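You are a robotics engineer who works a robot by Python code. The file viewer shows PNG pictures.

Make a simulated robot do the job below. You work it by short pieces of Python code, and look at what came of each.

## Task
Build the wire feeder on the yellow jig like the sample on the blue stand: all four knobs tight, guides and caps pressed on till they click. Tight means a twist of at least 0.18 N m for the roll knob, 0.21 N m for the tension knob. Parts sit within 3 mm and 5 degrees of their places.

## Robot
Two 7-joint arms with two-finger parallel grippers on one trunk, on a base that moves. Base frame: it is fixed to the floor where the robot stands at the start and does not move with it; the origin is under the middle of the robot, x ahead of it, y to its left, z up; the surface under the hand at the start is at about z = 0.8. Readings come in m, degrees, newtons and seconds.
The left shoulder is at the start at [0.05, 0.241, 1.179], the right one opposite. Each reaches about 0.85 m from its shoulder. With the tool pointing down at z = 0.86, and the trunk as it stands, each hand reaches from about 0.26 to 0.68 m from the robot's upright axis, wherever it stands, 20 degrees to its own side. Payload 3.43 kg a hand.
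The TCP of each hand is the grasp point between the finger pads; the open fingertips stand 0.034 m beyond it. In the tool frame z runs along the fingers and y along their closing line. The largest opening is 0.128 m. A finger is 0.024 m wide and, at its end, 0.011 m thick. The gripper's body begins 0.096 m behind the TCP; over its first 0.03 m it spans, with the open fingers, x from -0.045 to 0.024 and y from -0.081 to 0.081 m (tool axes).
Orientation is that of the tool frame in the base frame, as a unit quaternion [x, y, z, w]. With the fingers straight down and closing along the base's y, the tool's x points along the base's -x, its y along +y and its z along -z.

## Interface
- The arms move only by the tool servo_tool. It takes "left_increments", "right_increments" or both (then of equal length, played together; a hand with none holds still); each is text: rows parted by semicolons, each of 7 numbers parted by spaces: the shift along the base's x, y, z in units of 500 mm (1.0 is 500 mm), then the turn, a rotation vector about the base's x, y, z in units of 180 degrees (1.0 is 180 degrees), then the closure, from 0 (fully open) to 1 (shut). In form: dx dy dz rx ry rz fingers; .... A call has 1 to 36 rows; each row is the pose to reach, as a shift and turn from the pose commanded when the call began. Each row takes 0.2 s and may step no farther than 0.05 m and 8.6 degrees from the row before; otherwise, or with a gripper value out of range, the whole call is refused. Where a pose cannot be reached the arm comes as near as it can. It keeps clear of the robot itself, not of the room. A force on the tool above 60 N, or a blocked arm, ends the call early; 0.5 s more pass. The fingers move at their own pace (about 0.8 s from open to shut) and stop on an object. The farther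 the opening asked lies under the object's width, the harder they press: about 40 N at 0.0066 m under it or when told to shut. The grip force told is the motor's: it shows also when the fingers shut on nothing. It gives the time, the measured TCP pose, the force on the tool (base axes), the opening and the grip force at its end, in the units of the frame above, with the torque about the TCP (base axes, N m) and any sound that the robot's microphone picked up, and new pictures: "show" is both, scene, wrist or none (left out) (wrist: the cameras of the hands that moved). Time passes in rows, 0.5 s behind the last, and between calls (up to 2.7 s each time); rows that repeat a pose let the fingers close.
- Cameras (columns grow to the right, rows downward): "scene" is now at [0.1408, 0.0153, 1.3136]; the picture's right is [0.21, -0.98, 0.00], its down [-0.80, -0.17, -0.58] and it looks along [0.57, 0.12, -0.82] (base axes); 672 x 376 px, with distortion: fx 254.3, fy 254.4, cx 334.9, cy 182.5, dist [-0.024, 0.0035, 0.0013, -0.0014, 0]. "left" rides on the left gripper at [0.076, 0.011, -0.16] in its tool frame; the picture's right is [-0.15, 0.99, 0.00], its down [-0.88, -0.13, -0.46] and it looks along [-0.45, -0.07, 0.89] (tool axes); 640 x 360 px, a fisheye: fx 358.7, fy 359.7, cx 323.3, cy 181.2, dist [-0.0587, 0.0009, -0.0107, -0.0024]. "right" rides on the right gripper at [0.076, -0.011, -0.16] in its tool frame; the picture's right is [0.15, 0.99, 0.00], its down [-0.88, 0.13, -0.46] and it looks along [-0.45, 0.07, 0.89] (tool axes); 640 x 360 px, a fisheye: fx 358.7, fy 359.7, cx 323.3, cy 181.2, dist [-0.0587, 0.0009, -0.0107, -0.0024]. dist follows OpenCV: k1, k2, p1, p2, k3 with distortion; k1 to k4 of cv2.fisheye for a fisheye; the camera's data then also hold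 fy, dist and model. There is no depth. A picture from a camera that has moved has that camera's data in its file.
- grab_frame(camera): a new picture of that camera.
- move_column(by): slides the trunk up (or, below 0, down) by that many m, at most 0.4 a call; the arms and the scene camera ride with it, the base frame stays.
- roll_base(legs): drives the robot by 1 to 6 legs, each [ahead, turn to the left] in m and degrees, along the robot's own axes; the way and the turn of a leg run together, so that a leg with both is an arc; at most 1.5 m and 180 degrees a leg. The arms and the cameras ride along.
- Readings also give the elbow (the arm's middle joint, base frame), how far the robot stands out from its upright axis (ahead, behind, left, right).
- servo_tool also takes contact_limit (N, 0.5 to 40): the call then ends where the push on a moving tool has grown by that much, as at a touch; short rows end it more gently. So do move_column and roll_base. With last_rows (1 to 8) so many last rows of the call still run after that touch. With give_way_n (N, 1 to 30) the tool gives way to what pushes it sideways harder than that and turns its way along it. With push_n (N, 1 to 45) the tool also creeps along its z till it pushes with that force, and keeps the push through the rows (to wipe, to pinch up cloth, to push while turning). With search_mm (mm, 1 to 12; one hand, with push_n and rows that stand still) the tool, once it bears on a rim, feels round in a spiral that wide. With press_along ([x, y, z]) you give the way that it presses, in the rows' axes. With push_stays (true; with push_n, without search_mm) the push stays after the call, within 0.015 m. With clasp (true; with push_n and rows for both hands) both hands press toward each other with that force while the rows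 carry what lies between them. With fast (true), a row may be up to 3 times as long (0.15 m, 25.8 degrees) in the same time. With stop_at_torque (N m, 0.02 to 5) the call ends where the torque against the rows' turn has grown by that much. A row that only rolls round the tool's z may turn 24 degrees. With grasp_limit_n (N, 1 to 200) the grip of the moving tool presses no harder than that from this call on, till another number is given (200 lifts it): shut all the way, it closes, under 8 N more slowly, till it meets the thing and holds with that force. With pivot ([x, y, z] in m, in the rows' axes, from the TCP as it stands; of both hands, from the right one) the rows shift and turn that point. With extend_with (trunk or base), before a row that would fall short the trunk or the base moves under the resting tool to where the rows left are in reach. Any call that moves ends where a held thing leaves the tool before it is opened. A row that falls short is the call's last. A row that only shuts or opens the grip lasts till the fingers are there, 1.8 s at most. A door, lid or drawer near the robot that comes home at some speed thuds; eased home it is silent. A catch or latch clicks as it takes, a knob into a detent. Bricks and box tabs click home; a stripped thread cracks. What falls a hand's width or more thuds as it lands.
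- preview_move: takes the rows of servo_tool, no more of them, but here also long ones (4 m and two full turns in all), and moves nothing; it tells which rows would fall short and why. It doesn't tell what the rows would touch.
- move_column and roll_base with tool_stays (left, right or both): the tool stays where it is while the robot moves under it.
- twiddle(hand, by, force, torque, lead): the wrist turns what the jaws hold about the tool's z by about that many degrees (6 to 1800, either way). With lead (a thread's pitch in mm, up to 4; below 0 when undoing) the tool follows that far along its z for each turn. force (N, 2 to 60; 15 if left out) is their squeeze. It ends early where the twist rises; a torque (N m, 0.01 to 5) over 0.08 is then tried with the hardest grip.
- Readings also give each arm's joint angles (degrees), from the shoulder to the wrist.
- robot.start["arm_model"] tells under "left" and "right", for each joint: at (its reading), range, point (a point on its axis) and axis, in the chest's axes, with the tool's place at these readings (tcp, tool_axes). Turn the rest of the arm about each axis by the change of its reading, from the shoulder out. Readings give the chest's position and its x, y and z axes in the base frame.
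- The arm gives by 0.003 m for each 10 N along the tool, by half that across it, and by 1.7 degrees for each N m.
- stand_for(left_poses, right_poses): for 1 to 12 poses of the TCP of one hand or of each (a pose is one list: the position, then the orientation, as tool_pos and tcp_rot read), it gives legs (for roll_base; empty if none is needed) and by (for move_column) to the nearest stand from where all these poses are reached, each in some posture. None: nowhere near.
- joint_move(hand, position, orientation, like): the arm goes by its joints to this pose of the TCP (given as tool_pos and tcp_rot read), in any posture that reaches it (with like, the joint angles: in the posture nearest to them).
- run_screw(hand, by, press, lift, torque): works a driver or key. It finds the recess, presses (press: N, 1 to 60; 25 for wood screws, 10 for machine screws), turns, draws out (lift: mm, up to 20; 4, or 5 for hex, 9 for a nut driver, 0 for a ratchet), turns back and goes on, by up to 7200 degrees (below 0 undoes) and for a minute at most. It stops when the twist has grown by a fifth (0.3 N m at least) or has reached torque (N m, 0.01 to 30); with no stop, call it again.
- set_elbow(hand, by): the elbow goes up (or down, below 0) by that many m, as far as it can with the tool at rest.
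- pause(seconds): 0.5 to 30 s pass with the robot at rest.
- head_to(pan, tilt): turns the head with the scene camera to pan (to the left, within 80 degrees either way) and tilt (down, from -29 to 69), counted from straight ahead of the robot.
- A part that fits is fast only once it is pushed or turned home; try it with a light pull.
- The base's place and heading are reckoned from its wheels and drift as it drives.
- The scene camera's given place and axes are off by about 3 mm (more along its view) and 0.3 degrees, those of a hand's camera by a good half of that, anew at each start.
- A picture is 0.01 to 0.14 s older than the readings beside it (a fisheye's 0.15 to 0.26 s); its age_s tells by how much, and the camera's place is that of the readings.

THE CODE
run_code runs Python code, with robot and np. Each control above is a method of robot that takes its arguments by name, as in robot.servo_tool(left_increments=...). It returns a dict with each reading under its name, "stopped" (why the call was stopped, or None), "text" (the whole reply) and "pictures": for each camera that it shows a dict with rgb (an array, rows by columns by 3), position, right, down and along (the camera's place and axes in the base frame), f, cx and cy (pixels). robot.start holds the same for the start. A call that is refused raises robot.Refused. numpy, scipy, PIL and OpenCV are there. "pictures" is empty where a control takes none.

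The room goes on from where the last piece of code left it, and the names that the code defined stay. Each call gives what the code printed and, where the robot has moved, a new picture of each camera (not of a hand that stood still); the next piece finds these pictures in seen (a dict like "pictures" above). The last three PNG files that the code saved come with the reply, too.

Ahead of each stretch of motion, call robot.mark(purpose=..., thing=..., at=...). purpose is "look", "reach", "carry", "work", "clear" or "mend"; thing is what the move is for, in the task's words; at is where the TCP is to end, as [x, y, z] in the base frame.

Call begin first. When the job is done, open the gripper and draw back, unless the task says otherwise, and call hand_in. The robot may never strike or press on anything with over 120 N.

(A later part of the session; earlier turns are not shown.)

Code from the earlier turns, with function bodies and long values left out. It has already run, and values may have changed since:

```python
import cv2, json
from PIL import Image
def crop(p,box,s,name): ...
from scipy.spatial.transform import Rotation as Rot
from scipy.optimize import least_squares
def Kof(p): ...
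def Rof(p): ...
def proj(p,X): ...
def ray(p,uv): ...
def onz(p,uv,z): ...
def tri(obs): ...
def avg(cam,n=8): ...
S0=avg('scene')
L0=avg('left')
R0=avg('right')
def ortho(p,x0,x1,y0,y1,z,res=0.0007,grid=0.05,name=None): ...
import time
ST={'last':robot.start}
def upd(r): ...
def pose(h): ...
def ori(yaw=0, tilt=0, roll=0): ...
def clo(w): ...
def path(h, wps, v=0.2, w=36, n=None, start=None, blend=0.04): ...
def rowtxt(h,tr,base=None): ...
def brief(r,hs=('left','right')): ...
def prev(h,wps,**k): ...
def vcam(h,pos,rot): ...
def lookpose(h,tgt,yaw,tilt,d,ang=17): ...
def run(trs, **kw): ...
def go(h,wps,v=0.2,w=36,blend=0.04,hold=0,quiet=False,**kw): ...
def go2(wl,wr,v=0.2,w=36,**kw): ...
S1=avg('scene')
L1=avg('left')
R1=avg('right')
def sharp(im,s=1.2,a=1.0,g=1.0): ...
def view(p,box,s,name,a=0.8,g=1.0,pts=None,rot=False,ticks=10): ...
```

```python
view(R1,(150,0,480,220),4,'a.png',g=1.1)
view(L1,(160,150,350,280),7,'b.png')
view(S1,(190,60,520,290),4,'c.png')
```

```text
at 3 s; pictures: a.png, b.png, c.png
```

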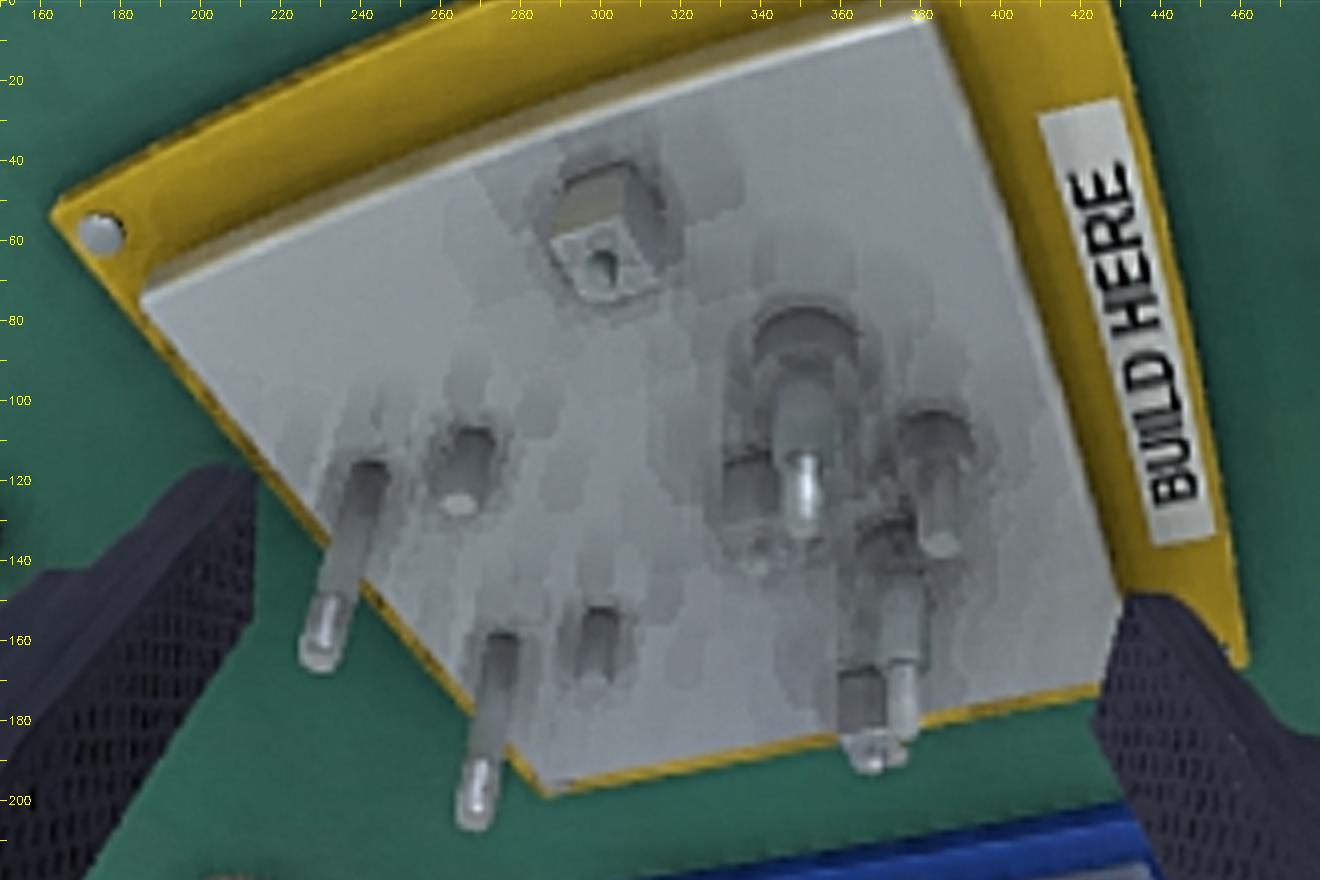

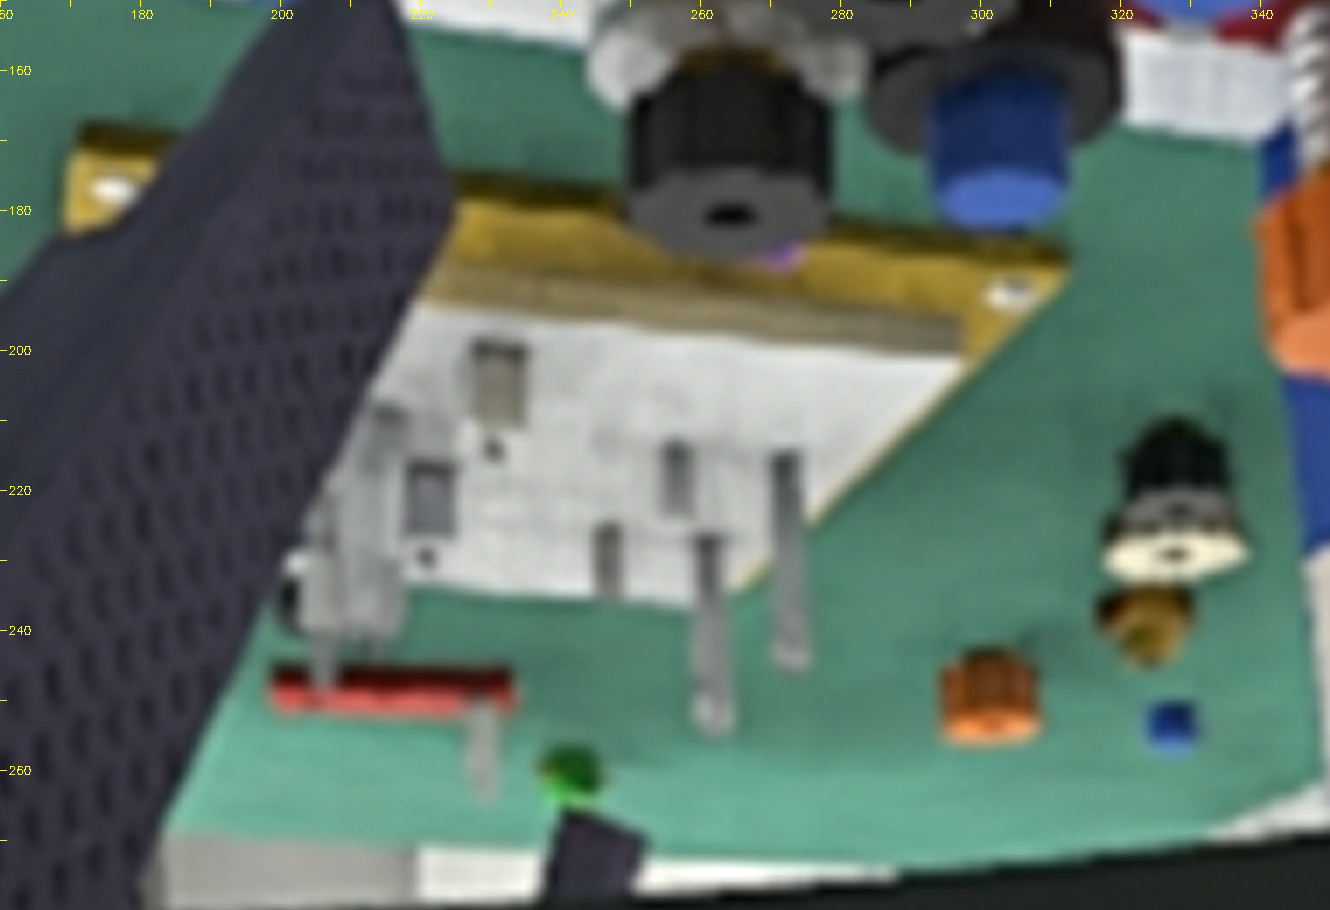

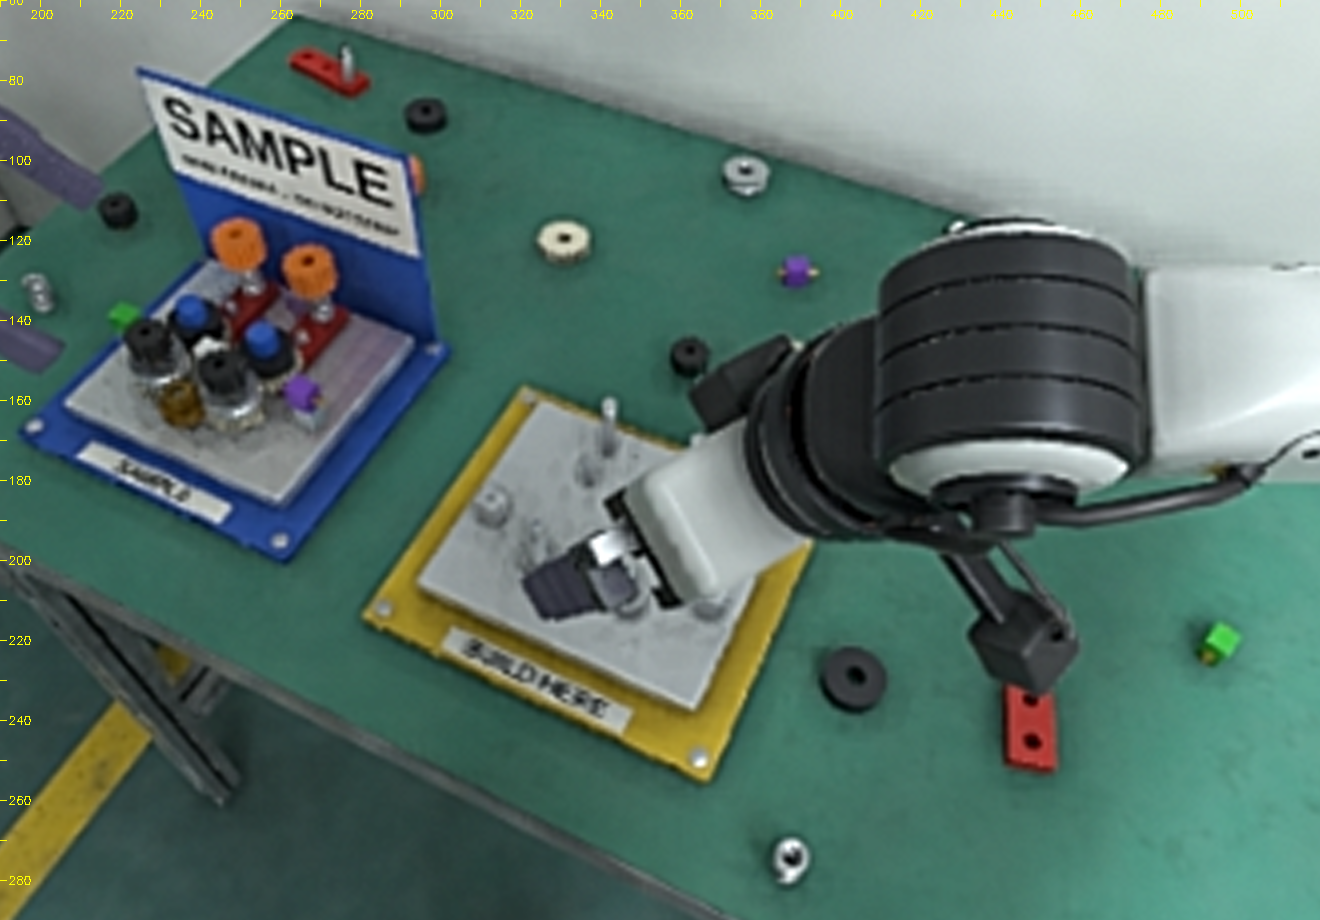

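```python
V={'S0':(S0,'scene'),'R0':(R0,'right'),'L0':(L0,'left'),'R1':(R1,'right'),'L1':(L1,'left')}
def c8(x,y,x0,y0,s): return (x0+(x+.5)/s-.5,y0+(y+.5)/s-.5)
OB={
'sFR':{'R0':(319.0,88.1),'L0':(66.9,119.1),'S0':(364.6,249.2)},
'sFL':{'R0':(429.3,137.1),'L0':(163.5,123.1),'S0':(285.6,211.8),'L1':(176.3,177)},
'sBR':{'R0':(278.3,183.0),'S0':(392.6,187),'R1':(175.3,58.4)},
'sBL':{'R0':(381.4,221.0),'S0':(322.2,159.1),'L1':(304.3,192)},
'pFR':{'R0':(321.3,104.3),'L0':(69.8,132.9),'S0':(363.3,237.2),'R1':(383,3)},
'pFL':{'R0':(419.4,146.4),'L0':(155,137.5),'S0':(294.2,205)},
'pBR':{'R0':(285.9,186.1),'S0':(387.9,185),'R1':(185,74.5)},
'pBL':{'R0':(376.9,219.9),'S0':(324.8,160),'L1':(297.8,201.5)},
'studR':{'R0':(322,204),'L0':(93.8,222.6),'S0':(364.6,169.1),'R1':(230,164.7),'L1':(261.8,254)},
'studL':{'R0':(355,215.3),'L0':(120.9,227.9),'S0':(342.1,160.6),'R1':(268.3,204.7),'L1':(273,244.5)},
'pin':{'L0':(100.5,157),'R1':(385.2,136.2),'S0':(332.3,205)},
'pivL':{'L0':(126.4,204.6),'R1':(299,170.3),'L1':(256.8,224.3)},
'pivR':{'R1':(264.5,126),'L1':(246.8,236)},
'drvR':{'L0':(83.3,170.6),'R1':(350.7,132),'L1':(206,248)},
'drvL':{'R0':(381.3,165.5),'R1':(375.8,182.5)},
'gearA':{'R1':(130.7,136),'S0':c8(532,424,300,80,6),'R0':c8(620,805,130,40,4),'L1':(327.6,229)},
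'gearB':{'R1':(51.7,136.7),'S0':c8(717,297,300,80,6)},
'gearC':{'R1':c8(248,887,150,10,4),'S0':(331,119.7)},
'pinion':{'R1':(73.9,108.9),'S0':c8(694,423,300,80,6),'R0':c8(468,808,130,40,4)},
'oknob1':{'R1':(41.5,60.1),'S0':c8(831,502,300,80,6),'R0':c8(345,729,130,40,4)},
'bknob1':{'S0':c8(377,409,300,80,6),'R0':c8(772,811,130,40,4),'L1':(328,222.8)},
'bknob2':{'S0':c8(312,492,180,50,8),'L1':(531,14.2)},
'proll2':{'S0':(296.3,87.3),'L1':(534.7,145.5)},
'proll1':{'S0':(403.9,228.8),'R0':c8(542,325,130,40,4)},
'arm2h':{'S0':c8(695,193,180,50,8),'L1':(611.3,99.4)},
'arm2p':{'S0':(276.2,71.5),'L1':(589.2,137.2)},
'purple':{'R1':(104,173.5),'S0':c8(539,279,300,80,6)},
'white':{'R1':(26.8,144.3),'S0':c8(783,228,300,80,6)},
'cap1':{'S0':c8(990,423,300,80,6),'R0':c8(209,816,130,40,4),'L1':(327.6,255.8)},
'green':{'S0':(495.5,218.3),'R0':c8(81,425,130,40,4),'L1':(241,264.3)},
'arm1p':{'S0':c8(1089,666,180,50,4),'L1':(229,263.5)},
'spring1':{'S0':(387.8,274.2),'R0':c8(637,68,130,40,4)},
'SoL':{'S0':c8(555,551,180,50,8),'L0':c8(668,941,200,130,7),'L1':c8(888,609,170,20,4)},
'SoR':{'S0':c8(698,603,180,50,8),'L0':c8(380,907,200,130,7),'L1':c8(750,714,170,20,4)},
'SkL':{'S0':c8(371,745,180,50,8),'L0':c8(708,528,200,130,7),'L1':c8(472,514,170,20,4)},
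'SkR':{'S0':c8(520,808,180,50,8),'L0':c8(388,496,200,130,7),'L1':c8(379,644,170,20,4)},
'ScL':{'S0':c8(457,697,180,50,8),'L0':c8(690,668,200,130,7),'L1':c8(648,508,170,20,4)},
'ScR':{'S0':c8(600,749,180,50,8),'L0':c8(394,637,200,130,7),'L1':c8(532,633,170,20,4)},
'Spin':{'L0':c8(566,372,200,130,7),'L1':c8(349,467,170,20,4)},
'Sgreen':{'L0':c8(917,582,200,130,7),'L1':c8(647,323,170,20,4),'S0':c8(326,705,180,50,8)},
'SsFL':{'S0':c8(150,935,180,50,8),'L0':c8(1108,125,200,130,7)},
'SsFR':{'S0':c8(641,1166,180,50,8),'L0':c8(110,32,200,130,7),'L1':c8(90,506,170,20,4)},
'SsBL':{'L0':c8(990,845,200,130,7),'L1':c8(1102,187,170,20,4)},
'SsBR':{'S0':c8(950,781,180,50,8),'L0':c8(131,753,200,130,7),'R1':c8(642,877,150,10,4)},
}
CORR={'scene':np.zeros(6),'left':np.zeros(6),'right':np.zeros(6)}
def cc(p,cam,corr=None):
    c=CORR[cam] if corr is None else corr
    R=Rof(p);q=dict(p);q['position']=p['position']+c[:3]@R
    R2=Rot.from_rotvec(c[3:]).as_matrix()@R;q['right'],q['down'],q['along']=R2;return q
names=list(OB);X0=np.array([tri([(V[v][0],uv) for v,uv in OB[n].items()])[0] for n in names])
cams=['scene','left','right']
def res(x):
    co={c:x[6*i:6*i+6] for i,c in enumerate(cams)};X=x[18:].reshape(-1,3);out=[]
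    for v,(p,c) in V.items():
        idx=[i for i,n in enumerate(names) if v in OB[n]]
        out.append(((proj(cc(p,c,co[c]),X[idx])-np.array([OB[names[i]][v] for i in idx]))/0.4).ravel())
    for c in cams:
        s=1 if c=='scene' else 0.55
        out.append(co[c]/(s*np.array([.002,.002,.004,.004,.004,.004])))
    return np.concatenate(out)
s=least_squares(res,np.r_[np.zeros(18),X0.ravel()],loss='soft_l1',x_scale=0.001)
X=dict(zip(names,s.x[18:].reshape(-1,3)))
for i,c in enumerate(cams): CORR[c]=s.x[6*i:6*i+6].copy();print(c,CORR[c][:3]*1000,np.degrees(CORR[c][3:]))
for n in names: print(n,X[n],{v:tuple(np.round(proj(cc(*V[v]),X[n])[0]-uv,1).tolist()) for v,uv in OB[n].items()})
```

```text
scene [-0.4055 -0.8349  4.2956] [ 0.0421 -0.0849 -0.0402]
left [-1.1857 -0.1983 -0.5333] [0.0845 0.0264 0.0315]
right [ 0.0828 -0.9194  0.7758] [ 0.0101 -0.2511 -0.0386]
sFR [ 0.3415 -0.0042  0.8078] {'R0': (0.1, -0.1), 'L0': (0.0, 0.1), 'S0': (0.1, 0.0)}
sFL [0.3897 0.1813 0.8087] {'R0': (-0.0, -0.1), 'L0': (0.1, -0.0), 'S0': (-0.1, 0.1), 'L1': (0.1, 0.1)}
sBR [ 0.5071 -0.0478  0.8092] {'R0': (0.0, 0.1), 'S0': (0.1, 0.1), 'R1': (0.0, 0.0)}
sBL [0.5565 0.1382 0.8085] {'R0': (-0.1, 0.2), 'S0': (-0.2, 0.2), 'L1': (-0.0, 0.0)}
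pFR [0.3624 0.0028 0.8184] {'R0': (0.4, -0.5), 'L0': (-0.3, -0.4), 'S0': (-0.0, -0.1), 'R1': (-0.3, 0.1)}
pFL [0.4054 0.1656 0.8173] {'R0': (-0.1, 0.0), 'L0': (-0.0, 0.2), 'S0': (-0.3, 0.3)}
pBR [ 0.5061 -0.0346  0.8174] {'R0': (-0.0, -0.2), 'S0': (-0.2, -0.5), 'R1': (-0.0, -0.0)}
pBL [0.5486 0.1274 0.8179] {'R0': (0.2, -0.1), 'S0': (0.4, -0.1), 'L1': (0.1, 0.0)}
studR [0.5023 0.0246 0.8651] {'R0': (0.3, -0.4), 'L0': (-0.2, 0.1), 'S0': (0.0, -0.0), 'R1': (-0.1, 0.0), 'L1': (0.3, -0.0)}
studL [0.5162 0.0783 0.8648] {'R0': (0.3, 0.2), 'L0': (-0.0, -0.1), 'S0': (0.2, 0.0), 'R1': (0.0, -0.2), 'L1': (0.1, 0.2)}
pin [0.4076 0.0777 0.8458] {'L0': (0.1, 0.4), 'R1': (0.1, -0.0), 'S0': (0.1, 0.1)}
pivL [0.493  0.0849 0.8356] {'L0': (-0.0, -0.2), 'R1': (-0.2, 0.2), 'L1': (-0.2, -0.2)}
pivR [0.4786 0.0295 0.8368] {'R1': (-0.0, 0.0), 'L1': (-0.1, -0.1)}
drvR [0.4157 0.0474 0.862 ] {'L0': (0.1, -0.3), 'R1': (0.0, -0.0), 'L1': (0.3, 0.2)}
drvL [0.429  0.1001 0.863 ] {'R0': (-0.2, 0.7), 'R1': (0.2, -0.1)}
gearA [ 0.6242 -0.0267  0.8088] {'R1': (0.1, -0.0), 'S0': (-0.1, -0.0), 'R0': (-0.2, 0.2), 'L1': (-0.0, 0.0)}
gearB [ 0.7244 -0.1059  0.8093] {'R1': (-0.0, -0.0), 'S0': (-0.1, 0.0)}
gearC [0.71   0.1489 0.8083] {'R1': (-0.1, 0.0), 'S0': (-0.1, 0.2)}
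pinion [ 0.6302 -0.0952  0.8185] {'R1': (0.0, 0.0), 'S0': (-0.1, 0.1), 'R0': (-0.1, 0.1)}
oknob1 [ 0.5925 -0.1514  0.824 ] {'R1': (0.0, 0.0), 'S0': (-0.0, 0.0), 'R0': (-0.1, -0.0)}
bknob1 [0.6089 0.0412 0.8196] {'S0': (0.1, -0.1), 'R0': (-0.0, 0.2), 'L1': (-0.3, -0.2)}
bknob2 [0.668  0.4817 0.8198] {'S0': (0.0, -0.4), 'L1': (-0.1, -0.0)}
proll2 [0.8388 0.294  0.8118] {'S0': (-0.0, -0.1), 'L1': (-0.0, -0.0)}
proll1 [ 0.4027 -0.079   0.8108] {'S0': (-0.4, -0.2), 'R0': (-0.3, -0.1)}
arm2h [0.8928 0.4191 0.811 ] {'S0': (0.0, 0.3), 'L1': (0.1, 0.1)}
arm2p [0.8692 0.3692 0.8399] {'S0': (0.0, 0.2), 'L1': (0.1, 0.0)}
purple [ 0.711  -0.0216  0.8162] {'R1': (0.0, -0.0), 'S0': (0.1, -0.0)}
white [ 0.7753 -0.1371  0.8149] {'R1': (0.2, 0.0), 'S0': (0.5, -0.0)}
cap1 [ 0.667  -0.227   0.8109] {'S0': (-0.1, -0.1), 'R0': (-0.1, 0.0), 'L1': (-0.1, -0.1)}
green [ 0.4654 -0.2747  0.8172] {'S0': (0.1, 0.2), 'R0': (0.2, -0.1), 'L1': (0.6, 0.2)}
arm1p [ 0.4394 -0.1725  0.837 ] {'S0': (0.0, -0.1), 'L1': (-0.1, -0.1)}
spring1 [ 0.2991 -0.0543  0.8141] {'S0': (-0.0, -0.0), 'R0': (-0.0, -0.0)}
SoL [0.5936 0.3363 0.878 ] {'S0': (-0.1, -0.1), 'L0': (-0.1, -0.1), 'L1': (0.1, -0.0)}
SoR [0.5796 0.2822 0.8781] {'S0': (0.0, 0.1), 'L0': (0.0, 0.4), 'L1': (-0.2, -0.1)}
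SkL [0.5064 0.3597 0.8726] {'S0': (-0.4, 0.1), 'L0': (-0.2, -0.1), 'L1': (0.1, 0.0)}
SkR [0.4928 0.3051 0.8719] {'S0': (0.1, 0.0), 'L0': (0.1, -0.0), 'L1': (-0.0, 0.0)}
ScL [0.5412 0.3498 0.8642] {'S0': (0.1, -0.9), 'L0': (-0.0, 0.3), 'L1': (-0.2, -0.2)}
ScR [0.5269 0.2964 0.8646] {'S0': (0.1, -0.2), 'L0': (-0.0, 0.3), 'L1': (-0.2, -0.2)}
Spin [0.4853 0.3362 0.8482] {'L0': (-0.0, 0.1), 'L1': (-0.1, -0.0)}
Sgreen [0.5325 0.3936 0.8548] {'L0': (0.1, -0.9), 'L1': (0.2, 0.2), 'S0': (0.0, 0.7)}
SsFL [0.4674 0.4393 0.8101] {'S0': (0.0, -0.1), 'L0': (0.0, -0.0)}
SsFR [0.4194 0.2543 0.8086] {'S0': (0.1, -0.1), 'L0': (0.1, -0.4), 'L1': (0.1, 0.1)}
SsBL [0.6342 0.3968 0.809 ] {'L0': (0.0, 0.5), 'L1': (-0.2, -0.1)}
SsBR [0.5851 0.2097 0.8078] {'S0': (0.4, 0.2), 'L0': (0.1, 0.1), 'R1': (0.1, 0.1)}
at 3 s; pictures: none, as the robot has not moved
```

```python
def patch(p,c,half=0.025,res=0.00015,yaw=0,a=0.8):
    n=int(round(half/res));t=(np.arange(-n,n+1))*res
    A,B=np.meshgrid(-t,-t,indexing='ij');cs,sn=np.cos(np.radians(yaw)),np.sin(np.radians(yaw))
    Xw=np.c_[c[0]+(A*cs-B*sn).ravel(),c[1]+(A*sn+B*cs).ravel(),np.full(A.size,c[2])]
    uv=proj(p,Xw).reshape(len(t),len(t),2).astype(np.float32)
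    im=cv2.remap(sharp(p['rgb'],1.2,a),uv[...,0],uv[...,1],cv2.INTER_CUBIC)
    for k in range(-int(half/0.005),int(half/0.005)+1):
        q=int(round(n+k*0.005/res));l=8 if k%2==0 else 4
        cv2.line(im,(q,0),(q,l),(255,255,0),1);cv2.line(im,(0,q),(l,q),(255,255,0),1)
        cv2.circle(im,(q,n),1,(255,0,255),-1);cv2.circle(im,(n,q),1,(255,0,255),-1)
    return im
def tile(ims,nc,name,labels=None):
    if labels:
        for im,l in zip(ims,labels): cv2.putText(im,l,(12,25),0,0.6,(255,255,0),1)
    ims=list(ims)
    while len(ims)%nc: ims.append(np.zeros_like(ims[0]))
    Image.fromarray(np.vstack([np.hstack(ims[i:i+nc]) for i in range(0,len(ims),nc)])).save(name)
C=lambda v:cc(*V[v])
X['gearD']=onz(C('L1'),(544,91.7),0.8088);X['droll2']=onz(C('L1'),(594,60.1),0.811);X['droll1']=onz(C('S0'),(376.3,102.6),0.811)
X['cap2']=onz(C('R1'),c8(560,1010,150,10,4),0.811);X['spring2']=tri([(C('S0'),c8(148,643,180,50,8)),(C('L0'),c8(1077,528,190,110,5))])[0]
for n in ['gearD','droll2','droll1','cap2','spring2']: print(n,X[n])
L=[('gearA','R1'),('gearB','R1'),('gearC','R1'),('gearD','L1'),('droll2','L1'),('proll2','L1'),('proll1','R0'),('pinion','R1'),('gearA','R0'),('oknob1','R1'),('bknob2','L1'),('droll1','S0')]
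tile([patch(C(v),X[n]) for n,v in L],4,'a.png',[n+' '+v for n,v in L])
```

```text
gearD [0.767  0.3929 0.8088]
droll2 [0.7934 0.4614 0.811 ]
droll1 [0.8152 0.0273 0.811 ]
cap2 [0.676  0.2728 0.811 ]
spring2 [0.5757 0.4958 0.8231]
at 3 s; pictures: a.png
```

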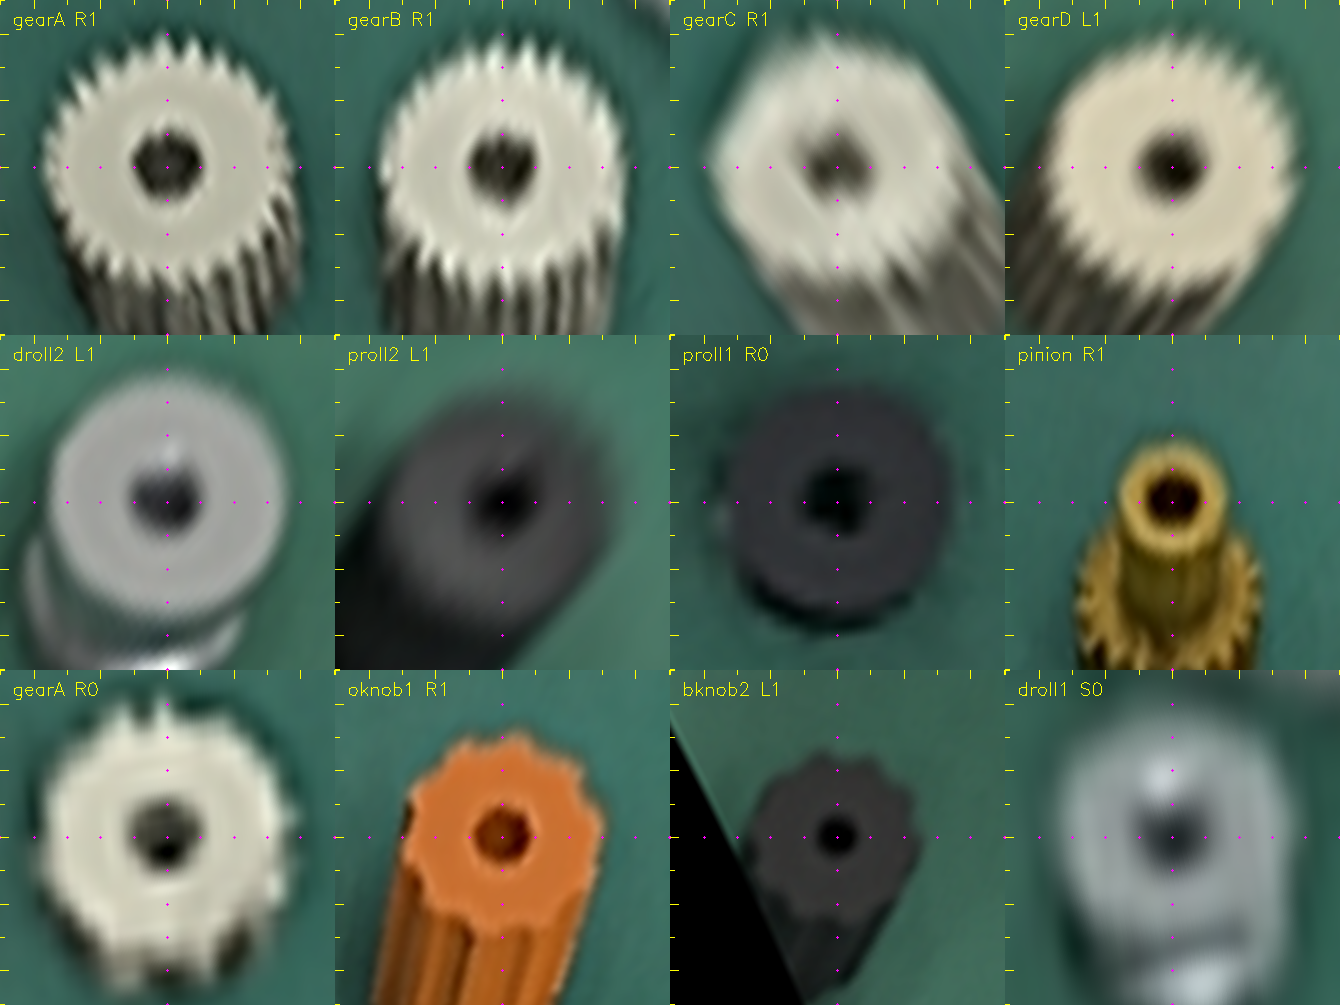

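```python
def side(p,c,z0=0.79,z1=0.885,half=0.024,res=0.00015,a=0.8,g=1.0):
    d=np.array(c[:2])-p['position'][:2];d/=np.linalg.norm(d);e=np.array([d[1],-d[0]])
    t=np.arange(-half,half,res);zs=np.arange(z1,z0,-res);Z,T=np.meshgrid(zs,t,indexing='ij')
    uv=proj(p,np.c_[c[0]+T.ravel()*e[0],c[1]+T.ravel()*e[1],Z.ravel()]).reshape(*Z.shape,2).astype(np.float32)
    im=cv2.remap(sharp(p['rgb'],1.2,a,g),uv[...,0],uv[...,1],cv2.INTER_CUBIC)
    n=len(t)//2
    for z in np.arange(np.ceil(z0/.005)*.005,z1,.005):
        q=int(round((z1-z)/res));cv2.line(im,(0,q),(6,q),(255,255,0),1)
        if int(round(z*1000))%10==0:
            cv2.putText(im,'%d'%round(z*1000),(8,q+4),0,0.35,(255,255,0),1)
            for k in range(-4,5): cv2.circle(im,(int(round(n+k*.005/res)),q),1,(255,0,255) if k else (255,0,0),-1)
    return im
L=[('drvR','R1'),('pin','R1'),('studR','R1'),('pivR','R1'),('arm2p','L1'),('pinion','R1'),('oknob1','R1'),('droll2','L1')]
tile([side(C(v),X[n],0.79,0.875) for n,v in L],4,'a.png',[n+' '+v for n,v in L])
L=[('SkL','L1'),('ScL','L1'),('SoL','L1'),('Sgreen','L1'),('SkR','R1'),('ScR','R1'),('purple','R1'),('spring2','L0')]
tile([side(C(v),X[n],0.79,0.885,g=0.7) for n,v in L],4,'b.png',[n+' '+v for n,v in L])
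```

```text
at 3 s; pictures: a.png, b.png
```

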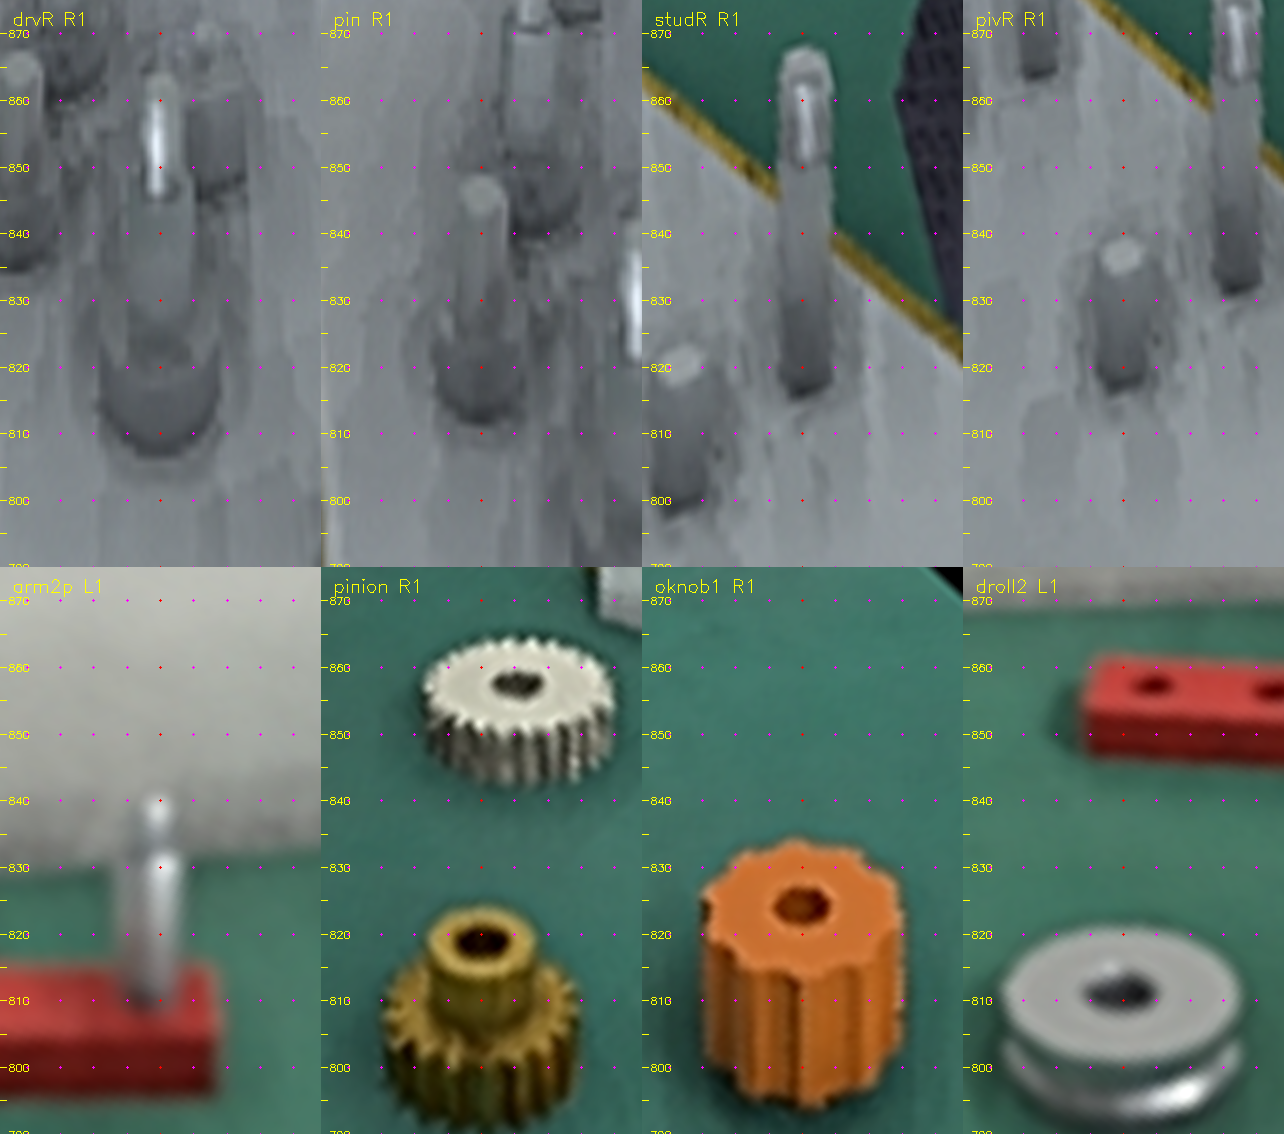

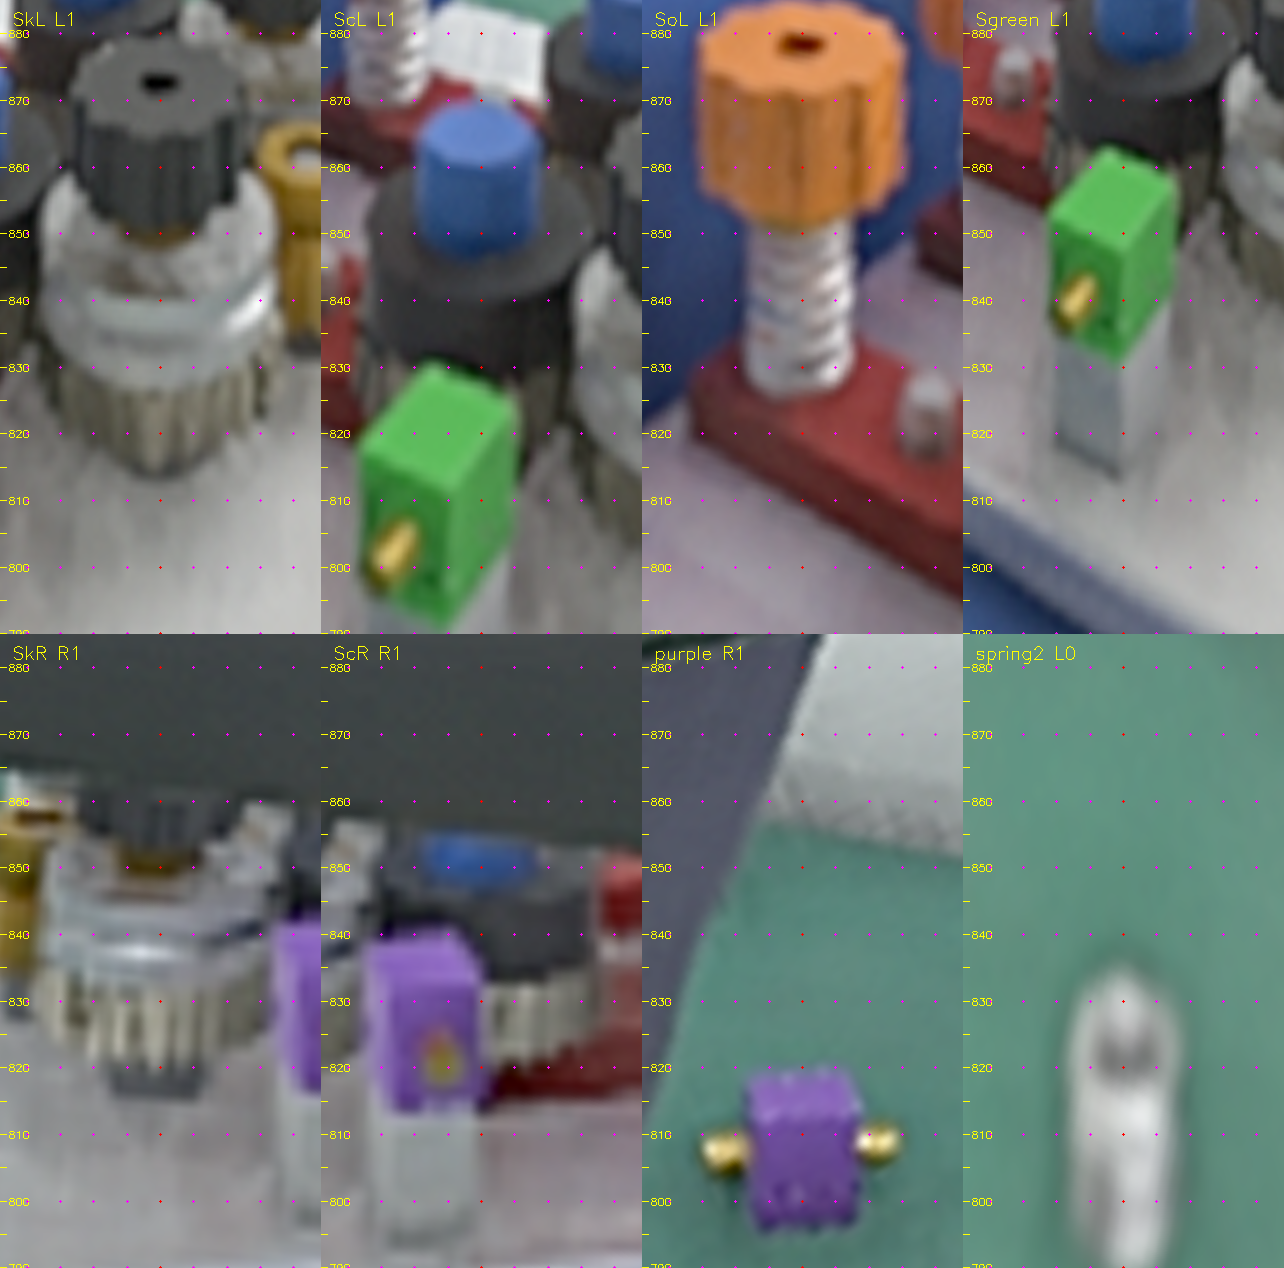

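```python
def sym(a,b):
    # a: left-side feature, b: right-side feature in the rotated 3x view of L1
    p=C('L1');ua=(220-a[0]/3,360-a[1]/3);ub=(220-b[0]/3,360-b[1]/3)
    s=least_squares(lambda x:np.r_[proj(p,x)[0]-ua,proj(p,x*[1,-1,1])[0]-ub],[0.1,0.1,0.6]);return s.x,np.round(s.fun,1)
print('pad',sym((605,860),(478,650)));print('knee axis',sym((420,1050),(338,830)));print('thigh top',sym((545,702),(420,528)));print('thigh low',sym((440,895),(343,690)))
def ony(p,uv,y):
    v=ray(p,uv)[0];return p['position']+v*(y-p['position'][1])/v[1]
for nm,a in [('pelvis',(520,545)),('hip plate',(560,445)),('chest',(465,105)),('chest low',(500,240))]:
    print(nm,ony(C('L1'),(220-a[0]/3,360-a[1]/3),0))
for y in(-0.12,-0.17):print('hip corner',ony(C('L1'),(65,240),y),'knee',ony(C('L1'),(220-275/3,360-760/3),y))
print('edge',onz(C('S0'),[(142,167),(250,233),(400,304),(560,370)],0.799))
print('back',onz(C('S0'),[(264,64),(420,111),(578,160)],0.799))
print('sign',tri([(C('S0'),c8(358,220,180,50,8)),(C('S0'),c8(358,220,180,50,8))])[0] if 0 else '')
TH=np.radians(-14.6);U=np.array([np.cos(TH),np.sin(TH),0]);Vv=np.array([-np.sin(TH),np.cos(TH),0])
def onu(p,uv,u):
    v=ray(p,uv)[0];t=(u-p['position']@U)/(v@U);q=p['position']+t*v;return q@U,q@Vv,q[2]
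ub=X['SsBR']@U;print(ub)
for uv in [(224.3,77.3),(292,99.5),(299,146)]: print(onu(C('S0'),uv,ub+0.003))
X['oknob2']=tri([(C('S1'),(290.5,101)),(C('L1'),(484,147))])[0];print(X['oknob2'])
AM=robot.start['arm_model']
def fk(h,q,full=False):
    m=AM[h];R=np.eye(3);t=np.zeros(3);pts=[];ax=[]
    for i in range(7):
        p=np.array(m['point'][i]);a=np.array(m['axis'][i]);a=a/np.linalg.norm(a)
        pts.append(R@p+t);ax.append(R@a)
        Ri=Rot.from_rotvec(a*np.radians(q[i]-m['at'][i])).as_matrix()
        t=t+R@(p-Ri@p);R=R@Ri
    P=R@np.array(m['tcp'])+t;RR=R@np.array(m['tool_axes']).T
    return (P,RR,np.array(pts),np.array(ax)) if full else (P,RR)
for h in('left','right'):
    P,RR=fk(h,ST['last'][h+'_joint angles']);print(P+ST['last']['chest position'],ST['last'][h+'_tool_pos'])
    for e in (2,10,20,30,144):
        q=np.array(AM[h]['at']);q[3]=e;pts=fk(h,q,True)[2];print(e,np.linalg.norm(pts[5]-pts[1]),end='; ')
    print()
```

```text
pad (array([-0.0335,  0.1423,  0.5557]), array([ 0.1, -0. , -0.1,  0.1]))
knee axis (array([0.0644, 0.137 , 0.3696]), array([ 1.3, -0.4, -1.5,  0.6]))
thigh top (array([0.0794, 0.1184, 0.6796]), array([-0.6,  0.4,  0.7, -0.6]))
thigh low (array([0.1142, 0.1244, 0.5331]), array([ 0.3, -0.1, -0.4,  0.2]))
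pelvis [0.0524 0.     0.7244]
hip plate [0.0318 0.     0.7966]
chest [0.1378 0.     1.0037]
chest low [0.1079 0.     0.9248]
hip corner [ 0.057  -0.12    0.8154] knee [ 0.1668 -0.12    0.467 ]
hip corner [ 0.0269 -0.17    0.802 ] knee [ 0.1445 -0.17    0.4286]
edge [[ 0.4422  0.5931  0.799 ]
 [ 0.329   0.2433  0.799 ]
 [ 0.2543 -0.0839  0.799 ]
 [ 0.2062 -0.3518  0.799 ]]
back [[ 0.9716  0.4619  0.799 ]
 [ 0.8197 -0.1101  0.799 ]
 [ 0.7098 -0.5357  0.799 ]]
sign 
0.5133082667057595
(np.float64(0.5163082667057596), np.float64(0.5421609129244546), np.float64(0.9596248176753972))
(np.float64(0.5163082667057595), np.float64(0.34921757295076683), np.float64(0.9590915739242329))
(np.float64(0.5163082667057596), np.float64(0.3509071222528387), np.float64(0.8099293027929568))
Traceback (most recent call last):
  File "code14", line 20, in <module>
    X['oknob2']=tri([(C('S1'),(290.5,101)),(C('L1'),(484,147))])[0];print(X['oknob2'])
                      ~^^^^^^
  File "code12", line 19, in <lambda>
    C=lambda v:cc(*V[v])
                   ~^^^
KeyError: 'S1'
at 3 s; pictures: none, as the robot has not moved
```

```python
X['oknob2']=onz(C('S0'),(290.3,101),0.824);print(X['oknob2'])
AM=robot.start['arm_model']
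def fk(h,q,full=False):
    m=AM[h];R=np.eye(3);t=np.zeros(3);pts=[];ax=[]
    for i in range(7):
        p=np.array(m['point'][i]);a=np.array(m['axis'][i]);a=a/np.linalg.norm(a)
        pts.append(R@p+t);ax.append(R@a)
        Ri=Rot.from_rotvec(a*np.radians(q[i]-m['at'][i])).as_matrix()
        t=t+R@(p-Ri@p);R=R@Ri
    P=R@np.array(m['tcp'])+t;RR=R@np.array(m['tool_axes']).T
    return (P,RR,np.array(pts),np.array(ax)) if full else (P,RR)
for h in('left','right'):
    P,RR=fk(h,ST['last'][h+'_joint angles']);print(P+ST['last']['chest position'],ST['last'][h+'_tool_pos'])
    for e in (2,10,20,30,144):
        q=np.array(AM[h]['at']);q[3]=e;pts=fk(h,q,True)[2];print(e,round(np.linalg.norm(pts[5]-pts[1]),4),end='; ')
    print()
def PO(p,yaw,z=None,tilt=0): return [float(p[0]),float(p[1]),float(p[2] if z is None else z)]+[float(a) for a in ori(yaw,tilt).as_quat()]
J0=np.array([0.4397,0.0693,0]);
def Jw(a,b,z=0): return J0+U*a+Vv*b+[0,0,z]
jig=[Jw(-.033,0),Jw(-.018,-.028),Jw(-.018,.028),Jw(0,-.072)]
for nm,rp,lp in [('right all',[PO(p,-15,0.865) for p in jig]+[PO(Jw(-.033,0),-15,0.92)]+[PO(X[n],-15,0.835) for n in ('droll1','white','cap1','gearB')],None),
 ('right, no droll',[PO(p,-15,0.865) for p in jig]+[PO(X[n],-15,0.835) for n in ('white','cap1','gearB')],None),
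 ('left all',None,[PO(p,-15,0.865) for p in jig[:3]]+[PO(X[n],-15,0.835) for n in ('arm2p','droll2','proll2','gearC')]),
 ('both',[PO(p,-15,0.865) for p in jig]+[PO(X[n],-15,0.835) for n in ('droll1','white','cap1','gearB')],[PO(p,-15,0.865) for p in jig[:3]]+[PO(X[n],-15,0.835) for n in ('arm2p','droll2','proll2','gearC')])]:
    k={}
    if rp:k['right_poses']=rp
    if lp:k['left_poses']=lp
    r=robot.stand_for(**k);print(nm,r['text'] if r else r)
```

```text
[0.7502 0.2842 0.824 ]
[0.5174 0.4212 0.9234] [0.5182, 0.4218, 0.9235]
2 0.6106; 10 0.6111; 20 0.6076; 30 0.5995; 144 0.2268; 
[0.4163 0.0246 0.9089] [0.4165, 0.024, 0.9088]
2 0.6107; 10 0.6112; 20 0.6077; 30 0.5996; 144 0.2267; 
right all legs: [[0.075, 0.0], [0.0, 90.0]]
by: -0.3
right, no droll legs: [[0.0, 45.0], [0.1061, 0.0], [0.0, -15.0]]
by: 0.0
left all legs: [[0.0, 68.2], [0.4039, 0.0], [0.0, -128.2]]
by: -0.1
both legs: None
by: None
at 3 s; pictures: scene
```

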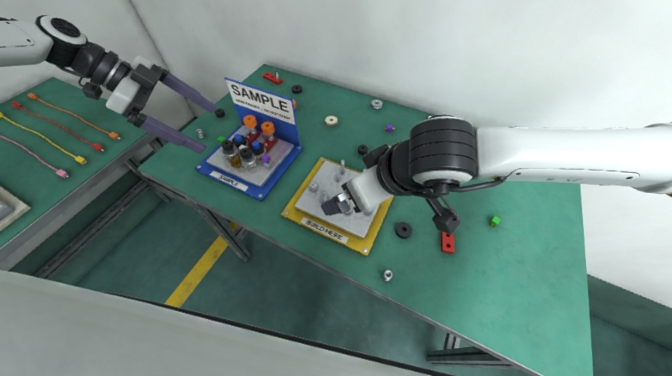

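```python
import re
def pv(h,p,R,n=12):
    tr=path(h,[(p,R,None)],n=n)
    return robot.preview_move(**{h+'_increments':rowtxt(h,tr)})['text']
t0=time.time()
for h,ys in(('right',[-0.3,-0.2,-0.1,0.0]),('left',[0.1,0.0,-0.1])):
  for y in ys:
    for x in (0.2,0.25,0.3):
        t=pv(h,[x,y,0.865],ori(0))
        print(h,x,y,t[:330])
print(time.time()-t0)
```

```text
right 0.2 -0.3 right hand would fall short: row 7, 8, 9, 10, 11, 12 (row 7: joint 4 at its end (1 is at the shoulder); short by 0.03 m and 4.0 degrees; the last pose is in reach with the trunk moved by -0.25 m; with extend_with the robot looks for a place from which the rows are in reach)
right 0.25 -0.3 right hand would fall short: row 9, 10, 11, 12 (row 9: joint 4 at its end (1 is at the shoulder); short by 0.021 m and 3.0 degrees; the last pose is in reach with the trunk moved by 0.05 m; with extend_with the robot looks for a place from which the rows are in reach)
right 0.3 -0.3 every row is in reach
right 0.2 -0.2 right hand would fall short: row 8, 9, 10, 11, 12 (row 8: joint 4 at its end (1 is at the shoulder); short by 0.024 m and 4.0 degrees; the last pose is in reach with the trunk moved by -0.25 m; with extend_with the robot looks for a place from which the rows are in reach)
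right 0.25 -0.2 right hand would fall short: row 10, 11, 12 (row 10: joint 4 at its end (1 is at the shoulder); short by 0.007 m and 1.0 degrees; the last pose is in reach with the trunk moved by 0.05 m; with extend_with the robot looks for a place from which the rows are in reach)
right 0.3 -0.2 every row is in reach
right 0.2 -0.1 right hand would fall short: row 9, 10, 11, 12 (row 9: the arm would meet the robot's body; short by 0.024 m and 5.0 degrees; the last pose is in reach with the trunk moved by -0.3 m; with extend_with the robot looks for a place from which the rows are in reach)
right 0.25 -0.1 every row is in reach
right 0.3 -0.1 every row is in reach
right 0.2 0.0 right hand would fall short: row 9, 10, 11, 12 (row 9: the arm would meet the robot's body; short by 0.022 m and 5.0 degrees; no clear posture reaches the last pose from here; it does with the base -0.1 m ahead and 0.0 to the left; it does with the tool turned by [0.0, 15.0, 0.0] degrees about the base axes; with extend_with the
right 0.25 0.0 every row is in reach
right 0.3 0.0 every row is in reach
left 0.2 0.1 left hand would fall short: row 8, 9, 10, 11, 12 (row 8: joint 4 at its end (1 is at the shoulder); short by 0.011 m and 2.0 degrees; no clear posture reaches the last pose from here; it does with the base -0.1 m ahead and 0.0 to the left; it does with the tool turned by [0.0, 15.0, 0.0] degrees about the base axes; with extend_
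left 0.25 0.1 left hand would fall short: row 10, 11, 12 (row 10: joint 1, 2 at its end (1 is at the shoulder); short by 0.01 m and 2.0 degrees; another posture of the arm reaches the last pose; with extend_with the robot looks for a place from which the rows are in reach)
left 0.3 0.1 left hand would fall short: row 10, 11, 12 (row 10: joint 1, 2 at its end (1 is at the shoulder); short by 0.008 m and 2.0 degrees; another posture of the arm reaches the last pose; with extend_with the robot looks for a place from which the rows are in reach)
left 0.2 0.0 left hand would fall short: row 9, 10, 11, 12 (row 9: joint 1, 2, 4 at its end (1 is at the shoulder); short by 0.037 m and 5.0 degrees; no clear posture reaches the last pose from here; it does with the base -0.2 m ahead and 0.0 to the left and the trunk moved by -0.3; it does with the tool turned by [0.0, 15.0, 0.0] degrees ab
left 0.25 0.0 left hand would fall short: row 9, 10, 11, 12 (row 9: joint 1, 2 at its end (1 is at the shoulder); short by 0.034 m and 5.0 degrees; another posture of the arm reaches the last pose; with extend_with the robot looks for a place from which the rows are in reach)
left 0.3 0.0 left hand would fall short: row 9, 10, 11, 12 (row 9: joint 1, 2 at its end (1 is at the shoulder); short by 0.036 m and 6.0 degrees; no clear posture reaches the last pose from here; it does with the base -0.1 m ahead and 0.0 to the left and the trunk moved by -0.3; it does with the tool turned by [-15.0, 0.0, 0.0] degrees abou
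left 0.2 -0.1 left hand would fall short: row 8, 9, 10, 11, 12 (row 8: joint 1, 2 at its end (1 is at the shoulder); short by 0.043 m and 6.0 degrees; the last pose is in reach with the trunk moved by -0.3 m; with extend_with the robot looks for a place from which the rows are in reach)
left 0.25 -0.1 left hand would fall short: row 8, 9, 10, 11, 12 (row 8: joint 1, 2 at its end (1 is at the shoulder); short by 0.043 m and 6.0 degrees; another posture of the arm reaches the last pose; with extend_with the robot looks for a place from which the rows are in reach)
left 0.3 -0.1 left hand would fall short: row 8, 9, 10, 11, 12 (row 8: joint 1, 2 at its end (1 is at the shoulder); short by 0.045 m and 6.0 degrees; the last pose is in reach with the trunk moved by -0.35 m; with extend_with the robot looks for a place from which the rows are in reach)
6.762414455413818
at 3 s; pictures: scene
```

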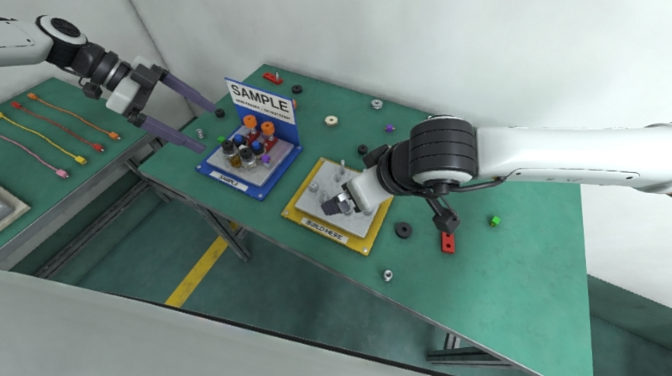

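```python
def ik(h,P,R,q0,chest=None,wq=0.0):
    chest=np.array([0,0,1.179]) if chest is None else chest
    rg=np.array(AM[h]['range']);Rm=R.as_matrix()
    def f(q):
        p,r=fk(h,q);return np.r_[(p+chest-P)*1000,Rot.from_matrix(r@Rm.T).as_rotvec()*300,(q-q0)*0.01]
    s=least_squares(f,np.clip(q0,rg[:,0]+.1,rg[:,1]-.1),bounds=(rg[:,0],rg[:,1]))
    return s.x,np.linalg.norm(s.fun[:6]),fk(h,s.x,True)[2][3]+chest
rng=np.random.default_rng(0)
for h,P in(('left',[0.33,0.18,1.10]),('left',[0.27,-0.045,0.865]),('right',[0.33,-0.16,1.10]),('right',[0.27,-0.1,0.865])):
    print(h,P)
    for s5 in(1,-1):
      for s3 in (1,-1):
        for s6 in (1,-1):
            q,e,el=ik(h,np.array(P),ori(0),np.array([95,25,70*s3,110,80*s5,90*s6,0.]))
            if e<1:print('  ',np.round(q),np.round(el,2))
robot.mark(purpose='look',thing='the way along the table to the left',at=ST['last']['left_tool_pos'])
r=upd(robot.head_to(pan=65,tilt=35));brief(r)
```

```text
left [0.33, 0.18, 1.1]
   [-24. 142.  47. 123. 135. -74.  59.] [0.17 0.42 1.4 ]
   [ 106.   48.  -75.  123.  -66.  106. -100.] [0.26 0.46 1.24]
   [ 108.   48.  -77.  123.  115. -105.   79.] [0.26 0.46 1.25]
   [ 93.  44. -60. 123. -69. 115. -96.] [0.28 0.45 1.2 ]
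left [0.27, -0.045, 0.865]
   [  50.    2.  -75.  113.   55. -115.   98.] [0.29 0.23 0.98]
   [ 119.  -12. -125.  113.  -72.   43.  -72.] [0.32 0.16 1.32]
   [  64.    4.  -85.  113.   66. -103.  105.] [0.33 0.24 1.04]
   [  84.    3. -101.  113. -100.   82.  -69.] [0.36 0.24 1.14]
right [0.33, -0.16, 1.1]
   [-25. 145.  49. 122. 136. -73.  60.] [ 0.17 -0.41  1.41]
   [108.  44. -77. 122. -65. 104. -98.] [ 0.27 -0.44  1.25]
   [ 108.   44.  -78.  122.  115. -104.   82.] [ 0.27 -0.44  1.26]
   [ 93.  40. -60. 122. -70. 115. -93.] [ 0.3  -0.43  1.2 ]
right [0.27, -0.1, 0.865]
   [  44.   29.  -65.  134.   59. -115.   89.] [ 0.25 -0.38  0.98]
   [ 100.   28. -118.  135. -100.   67.  -73.] [ 0.33 -0.37  1.22]
   [  63.   34.  -83.  134.   68. -100.   97.] [ 0.29 -0.4   1.06]
   [  84.   33. -103.  135. -105.   82.  -77.] [ 0.32 -0.39  1.15]
t=4.9 stopped=None
 left pos [0.5181, 0.4217, 0.9237] ypr [-71.6 -38.   -0.2] F [-0.7, -0.5, 0.6] M [0.01, 0.02, 0.0] open 0.1282 grip 0.2 j [-66.7, 118.0, 36.2, 65.9, 157.3, -64.2, -97.0]
 right pos [0.4166, 0.0239, 0.9086] ypr [ 44.9 -27.8   0.3] F [-0.8, -0.1, -0.8] M [-0.01, 0.01, 0.01] open 0.1280 grip 0.0 j [86.6, 24.5, -98.6, 117.6, -120.1, 65.1, -124.6] 
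 chest z 1.179 |
at 5 s; pictures: scene
```

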